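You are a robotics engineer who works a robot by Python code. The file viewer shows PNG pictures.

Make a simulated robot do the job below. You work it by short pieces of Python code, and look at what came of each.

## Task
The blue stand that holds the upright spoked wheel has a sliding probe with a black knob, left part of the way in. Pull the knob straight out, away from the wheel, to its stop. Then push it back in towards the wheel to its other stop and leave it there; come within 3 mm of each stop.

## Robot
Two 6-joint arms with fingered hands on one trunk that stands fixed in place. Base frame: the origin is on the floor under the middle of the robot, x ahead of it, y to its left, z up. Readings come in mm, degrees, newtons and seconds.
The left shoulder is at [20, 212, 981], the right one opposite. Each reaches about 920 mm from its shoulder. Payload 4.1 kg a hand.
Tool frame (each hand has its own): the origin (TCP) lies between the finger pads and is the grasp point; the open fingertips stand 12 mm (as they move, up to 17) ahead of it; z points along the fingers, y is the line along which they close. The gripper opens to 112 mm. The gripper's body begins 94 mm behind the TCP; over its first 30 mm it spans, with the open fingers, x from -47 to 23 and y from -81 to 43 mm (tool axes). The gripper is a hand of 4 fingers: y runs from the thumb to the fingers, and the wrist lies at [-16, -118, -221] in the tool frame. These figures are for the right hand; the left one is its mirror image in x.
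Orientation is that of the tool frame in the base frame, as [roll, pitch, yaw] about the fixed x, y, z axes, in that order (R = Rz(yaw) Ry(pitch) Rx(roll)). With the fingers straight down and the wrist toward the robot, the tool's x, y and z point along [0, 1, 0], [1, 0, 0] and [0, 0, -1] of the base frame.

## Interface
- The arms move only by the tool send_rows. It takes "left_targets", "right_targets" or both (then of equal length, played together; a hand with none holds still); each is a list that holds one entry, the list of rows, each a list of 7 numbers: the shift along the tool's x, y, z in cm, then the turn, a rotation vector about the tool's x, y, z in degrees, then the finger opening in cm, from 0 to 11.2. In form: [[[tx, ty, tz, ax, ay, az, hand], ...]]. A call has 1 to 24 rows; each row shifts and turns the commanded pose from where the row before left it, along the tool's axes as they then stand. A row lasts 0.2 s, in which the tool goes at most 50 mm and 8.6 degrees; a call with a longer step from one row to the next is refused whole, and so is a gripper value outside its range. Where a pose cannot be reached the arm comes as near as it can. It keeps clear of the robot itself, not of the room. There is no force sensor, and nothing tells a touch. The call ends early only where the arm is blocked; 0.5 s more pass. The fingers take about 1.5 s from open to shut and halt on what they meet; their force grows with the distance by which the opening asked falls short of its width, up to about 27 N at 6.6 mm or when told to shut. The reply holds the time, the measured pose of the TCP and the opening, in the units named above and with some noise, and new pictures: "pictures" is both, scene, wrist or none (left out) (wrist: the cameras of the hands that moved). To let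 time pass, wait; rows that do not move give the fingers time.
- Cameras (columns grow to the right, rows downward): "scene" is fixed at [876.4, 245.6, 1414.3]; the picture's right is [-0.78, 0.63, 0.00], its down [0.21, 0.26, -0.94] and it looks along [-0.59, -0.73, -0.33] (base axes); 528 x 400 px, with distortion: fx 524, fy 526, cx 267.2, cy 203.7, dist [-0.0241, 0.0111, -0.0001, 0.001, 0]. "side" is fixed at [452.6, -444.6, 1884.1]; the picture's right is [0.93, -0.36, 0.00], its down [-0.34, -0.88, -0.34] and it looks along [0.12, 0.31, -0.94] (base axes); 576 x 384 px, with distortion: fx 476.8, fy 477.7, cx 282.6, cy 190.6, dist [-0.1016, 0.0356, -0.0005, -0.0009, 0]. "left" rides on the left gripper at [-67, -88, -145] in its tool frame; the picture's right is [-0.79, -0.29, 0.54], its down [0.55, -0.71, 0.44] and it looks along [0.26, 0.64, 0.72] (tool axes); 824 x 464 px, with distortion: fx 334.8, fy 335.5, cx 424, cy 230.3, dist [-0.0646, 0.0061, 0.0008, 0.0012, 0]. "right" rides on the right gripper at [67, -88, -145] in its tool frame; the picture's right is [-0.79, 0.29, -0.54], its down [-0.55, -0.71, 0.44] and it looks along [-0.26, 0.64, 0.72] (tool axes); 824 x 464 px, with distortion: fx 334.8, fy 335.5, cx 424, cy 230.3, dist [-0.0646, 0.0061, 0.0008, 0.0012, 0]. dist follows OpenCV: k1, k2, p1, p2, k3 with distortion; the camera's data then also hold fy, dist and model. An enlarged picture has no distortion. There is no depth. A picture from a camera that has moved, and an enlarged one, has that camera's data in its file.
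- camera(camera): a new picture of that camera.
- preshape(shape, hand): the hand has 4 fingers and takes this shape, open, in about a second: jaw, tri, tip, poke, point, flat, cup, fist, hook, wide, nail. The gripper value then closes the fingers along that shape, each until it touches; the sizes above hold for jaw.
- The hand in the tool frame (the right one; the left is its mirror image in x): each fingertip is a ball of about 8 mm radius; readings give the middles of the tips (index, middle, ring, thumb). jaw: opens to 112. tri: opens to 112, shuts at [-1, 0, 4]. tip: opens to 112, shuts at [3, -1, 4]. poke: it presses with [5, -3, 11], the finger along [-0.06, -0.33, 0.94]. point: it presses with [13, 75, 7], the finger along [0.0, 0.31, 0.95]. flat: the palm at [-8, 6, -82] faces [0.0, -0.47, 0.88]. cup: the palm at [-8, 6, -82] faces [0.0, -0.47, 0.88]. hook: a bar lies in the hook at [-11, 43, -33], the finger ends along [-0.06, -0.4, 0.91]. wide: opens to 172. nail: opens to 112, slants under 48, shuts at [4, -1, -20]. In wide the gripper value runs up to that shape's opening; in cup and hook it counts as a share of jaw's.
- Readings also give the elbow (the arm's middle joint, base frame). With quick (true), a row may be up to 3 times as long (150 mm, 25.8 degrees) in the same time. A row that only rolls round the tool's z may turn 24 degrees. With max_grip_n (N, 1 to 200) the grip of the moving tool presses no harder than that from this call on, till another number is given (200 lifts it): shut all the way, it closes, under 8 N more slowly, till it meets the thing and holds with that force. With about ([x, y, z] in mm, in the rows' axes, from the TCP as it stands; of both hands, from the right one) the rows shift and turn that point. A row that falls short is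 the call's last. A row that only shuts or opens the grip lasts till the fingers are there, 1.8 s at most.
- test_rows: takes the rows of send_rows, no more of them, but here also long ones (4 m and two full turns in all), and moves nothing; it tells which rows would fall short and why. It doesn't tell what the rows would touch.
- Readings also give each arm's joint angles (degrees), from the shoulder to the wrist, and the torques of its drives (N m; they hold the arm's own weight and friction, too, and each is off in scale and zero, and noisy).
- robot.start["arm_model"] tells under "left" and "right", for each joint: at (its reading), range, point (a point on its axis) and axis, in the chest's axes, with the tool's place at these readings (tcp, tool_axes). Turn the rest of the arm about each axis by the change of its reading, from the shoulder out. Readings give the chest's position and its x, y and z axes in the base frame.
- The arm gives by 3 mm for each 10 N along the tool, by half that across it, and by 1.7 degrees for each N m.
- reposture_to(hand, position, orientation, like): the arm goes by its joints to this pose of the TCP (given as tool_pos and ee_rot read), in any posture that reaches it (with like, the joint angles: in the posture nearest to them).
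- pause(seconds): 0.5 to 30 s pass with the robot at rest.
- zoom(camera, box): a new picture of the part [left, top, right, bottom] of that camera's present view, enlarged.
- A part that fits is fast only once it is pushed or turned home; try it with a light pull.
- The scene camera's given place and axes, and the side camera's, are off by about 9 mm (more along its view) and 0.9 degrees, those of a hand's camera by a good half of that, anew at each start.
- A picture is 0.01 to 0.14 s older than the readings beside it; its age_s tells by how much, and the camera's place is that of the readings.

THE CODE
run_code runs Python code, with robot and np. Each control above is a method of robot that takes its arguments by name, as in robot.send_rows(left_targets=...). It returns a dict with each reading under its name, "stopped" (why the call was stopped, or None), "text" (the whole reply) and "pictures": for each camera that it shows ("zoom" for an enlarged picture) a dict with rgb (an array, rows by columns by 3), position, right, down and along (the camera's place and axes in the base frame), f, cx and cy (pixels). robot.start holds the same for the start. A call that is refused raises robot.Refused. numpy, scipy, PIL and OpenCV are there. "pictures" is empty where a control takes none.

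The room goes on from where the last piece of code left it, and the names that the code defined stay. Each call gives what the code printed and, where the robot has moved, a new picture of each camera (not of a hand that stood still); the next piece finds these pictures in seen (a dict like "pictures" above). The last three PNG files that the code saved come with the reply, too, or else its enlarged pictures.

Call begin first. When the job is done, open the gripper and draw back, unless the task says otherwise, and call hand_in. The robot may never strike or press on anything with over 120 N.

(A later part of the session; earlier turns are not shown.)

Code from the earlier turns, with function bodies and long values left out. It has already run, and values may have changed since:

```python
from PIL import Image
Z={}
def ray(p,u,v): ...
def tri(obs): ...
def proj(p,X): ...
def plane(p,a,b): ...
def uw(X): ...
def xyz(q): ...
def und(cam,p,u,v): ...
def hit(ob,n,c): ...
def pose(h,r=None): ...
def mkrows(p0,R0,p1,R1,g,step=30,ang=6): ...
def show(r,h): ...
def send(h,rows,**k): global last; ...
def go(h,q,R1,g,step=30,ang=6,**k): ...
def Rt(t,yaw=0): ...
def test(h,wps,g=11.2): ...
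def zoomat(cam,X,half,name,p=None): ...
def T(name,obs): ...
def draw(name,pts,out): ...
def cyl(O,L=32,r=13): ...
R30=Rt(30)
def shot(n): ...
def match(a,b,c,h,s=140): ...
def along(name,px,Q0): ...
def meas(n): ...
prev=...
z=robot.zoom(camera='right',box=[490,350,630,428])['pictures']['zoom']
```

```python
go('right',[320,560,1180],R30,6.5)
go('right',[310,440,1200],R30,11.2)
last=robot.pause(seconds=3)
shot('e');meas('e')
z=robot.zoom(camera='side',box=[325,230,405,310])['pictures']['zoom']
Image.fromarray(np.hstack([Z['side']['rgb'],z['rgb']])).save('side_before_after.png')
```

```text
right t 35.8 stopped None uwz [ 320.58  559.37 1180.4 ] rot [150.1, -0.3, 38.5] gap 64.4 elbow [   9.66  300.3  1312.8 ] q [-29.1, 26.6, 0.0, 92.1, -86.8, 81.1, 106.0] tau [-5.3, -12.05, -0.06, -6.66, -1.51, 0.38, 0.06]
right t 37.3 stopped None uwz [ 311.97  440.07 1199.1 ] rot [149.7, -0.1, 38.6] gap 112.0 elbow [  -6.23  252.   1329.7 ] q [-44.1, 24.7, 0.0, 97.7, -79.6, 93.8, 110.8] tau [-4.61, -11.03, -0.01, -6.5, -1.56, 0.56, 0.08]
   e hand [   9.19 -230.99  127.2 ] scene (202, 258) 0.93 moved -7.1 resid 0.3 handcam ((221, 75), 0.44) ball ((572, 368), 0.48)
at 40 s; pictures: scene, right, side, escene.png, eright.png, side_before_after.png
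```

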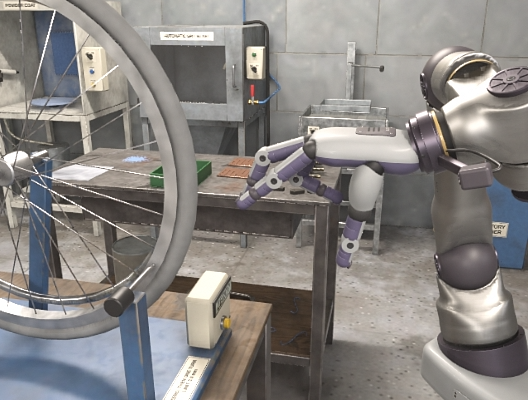

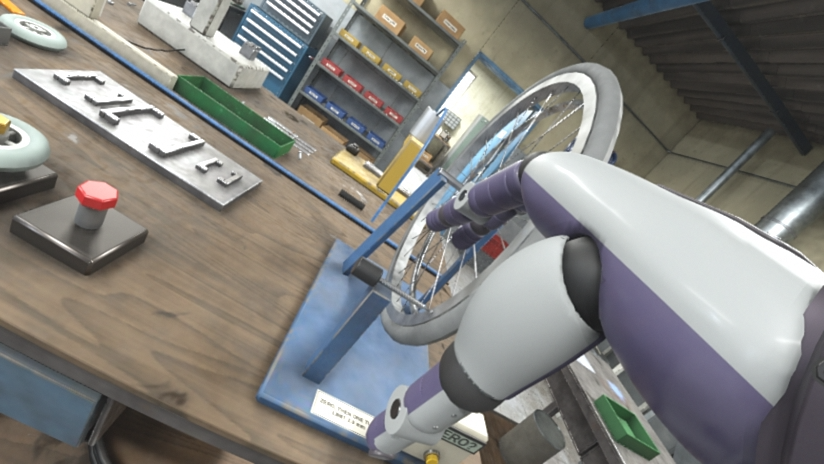

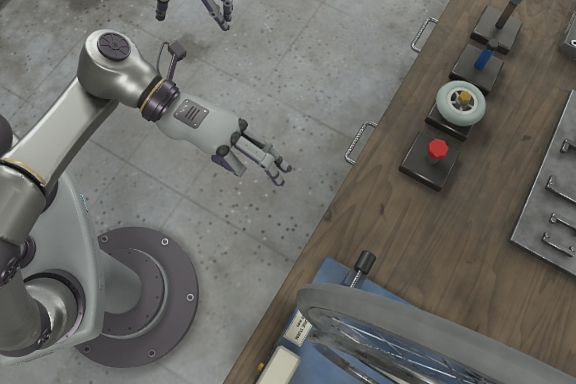

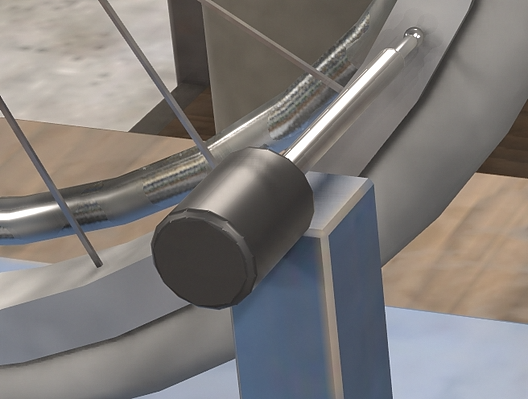

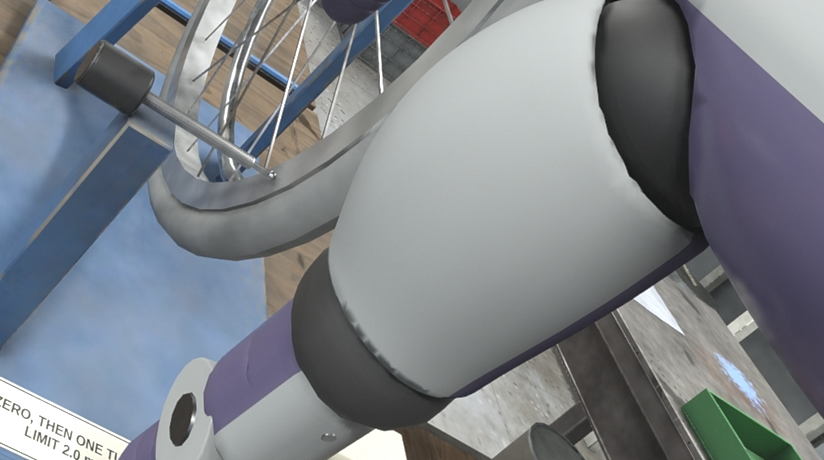

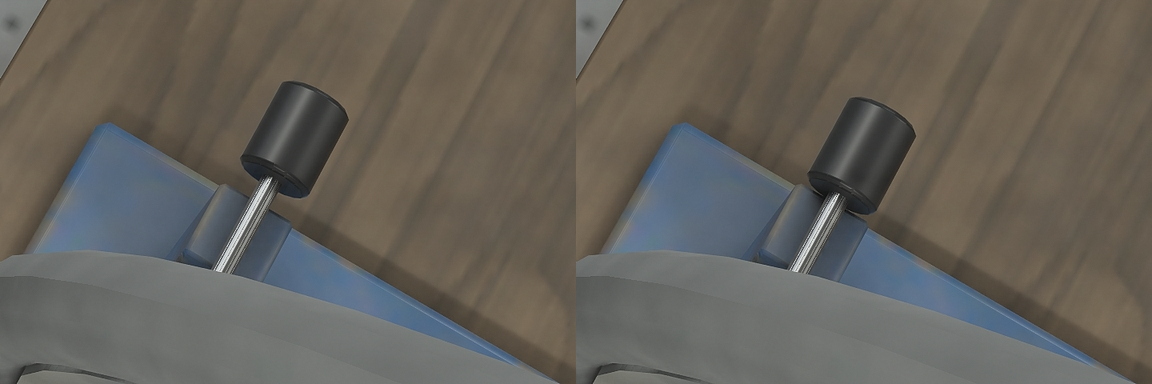

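Request:
hand_in()

```text
Handed in.
```

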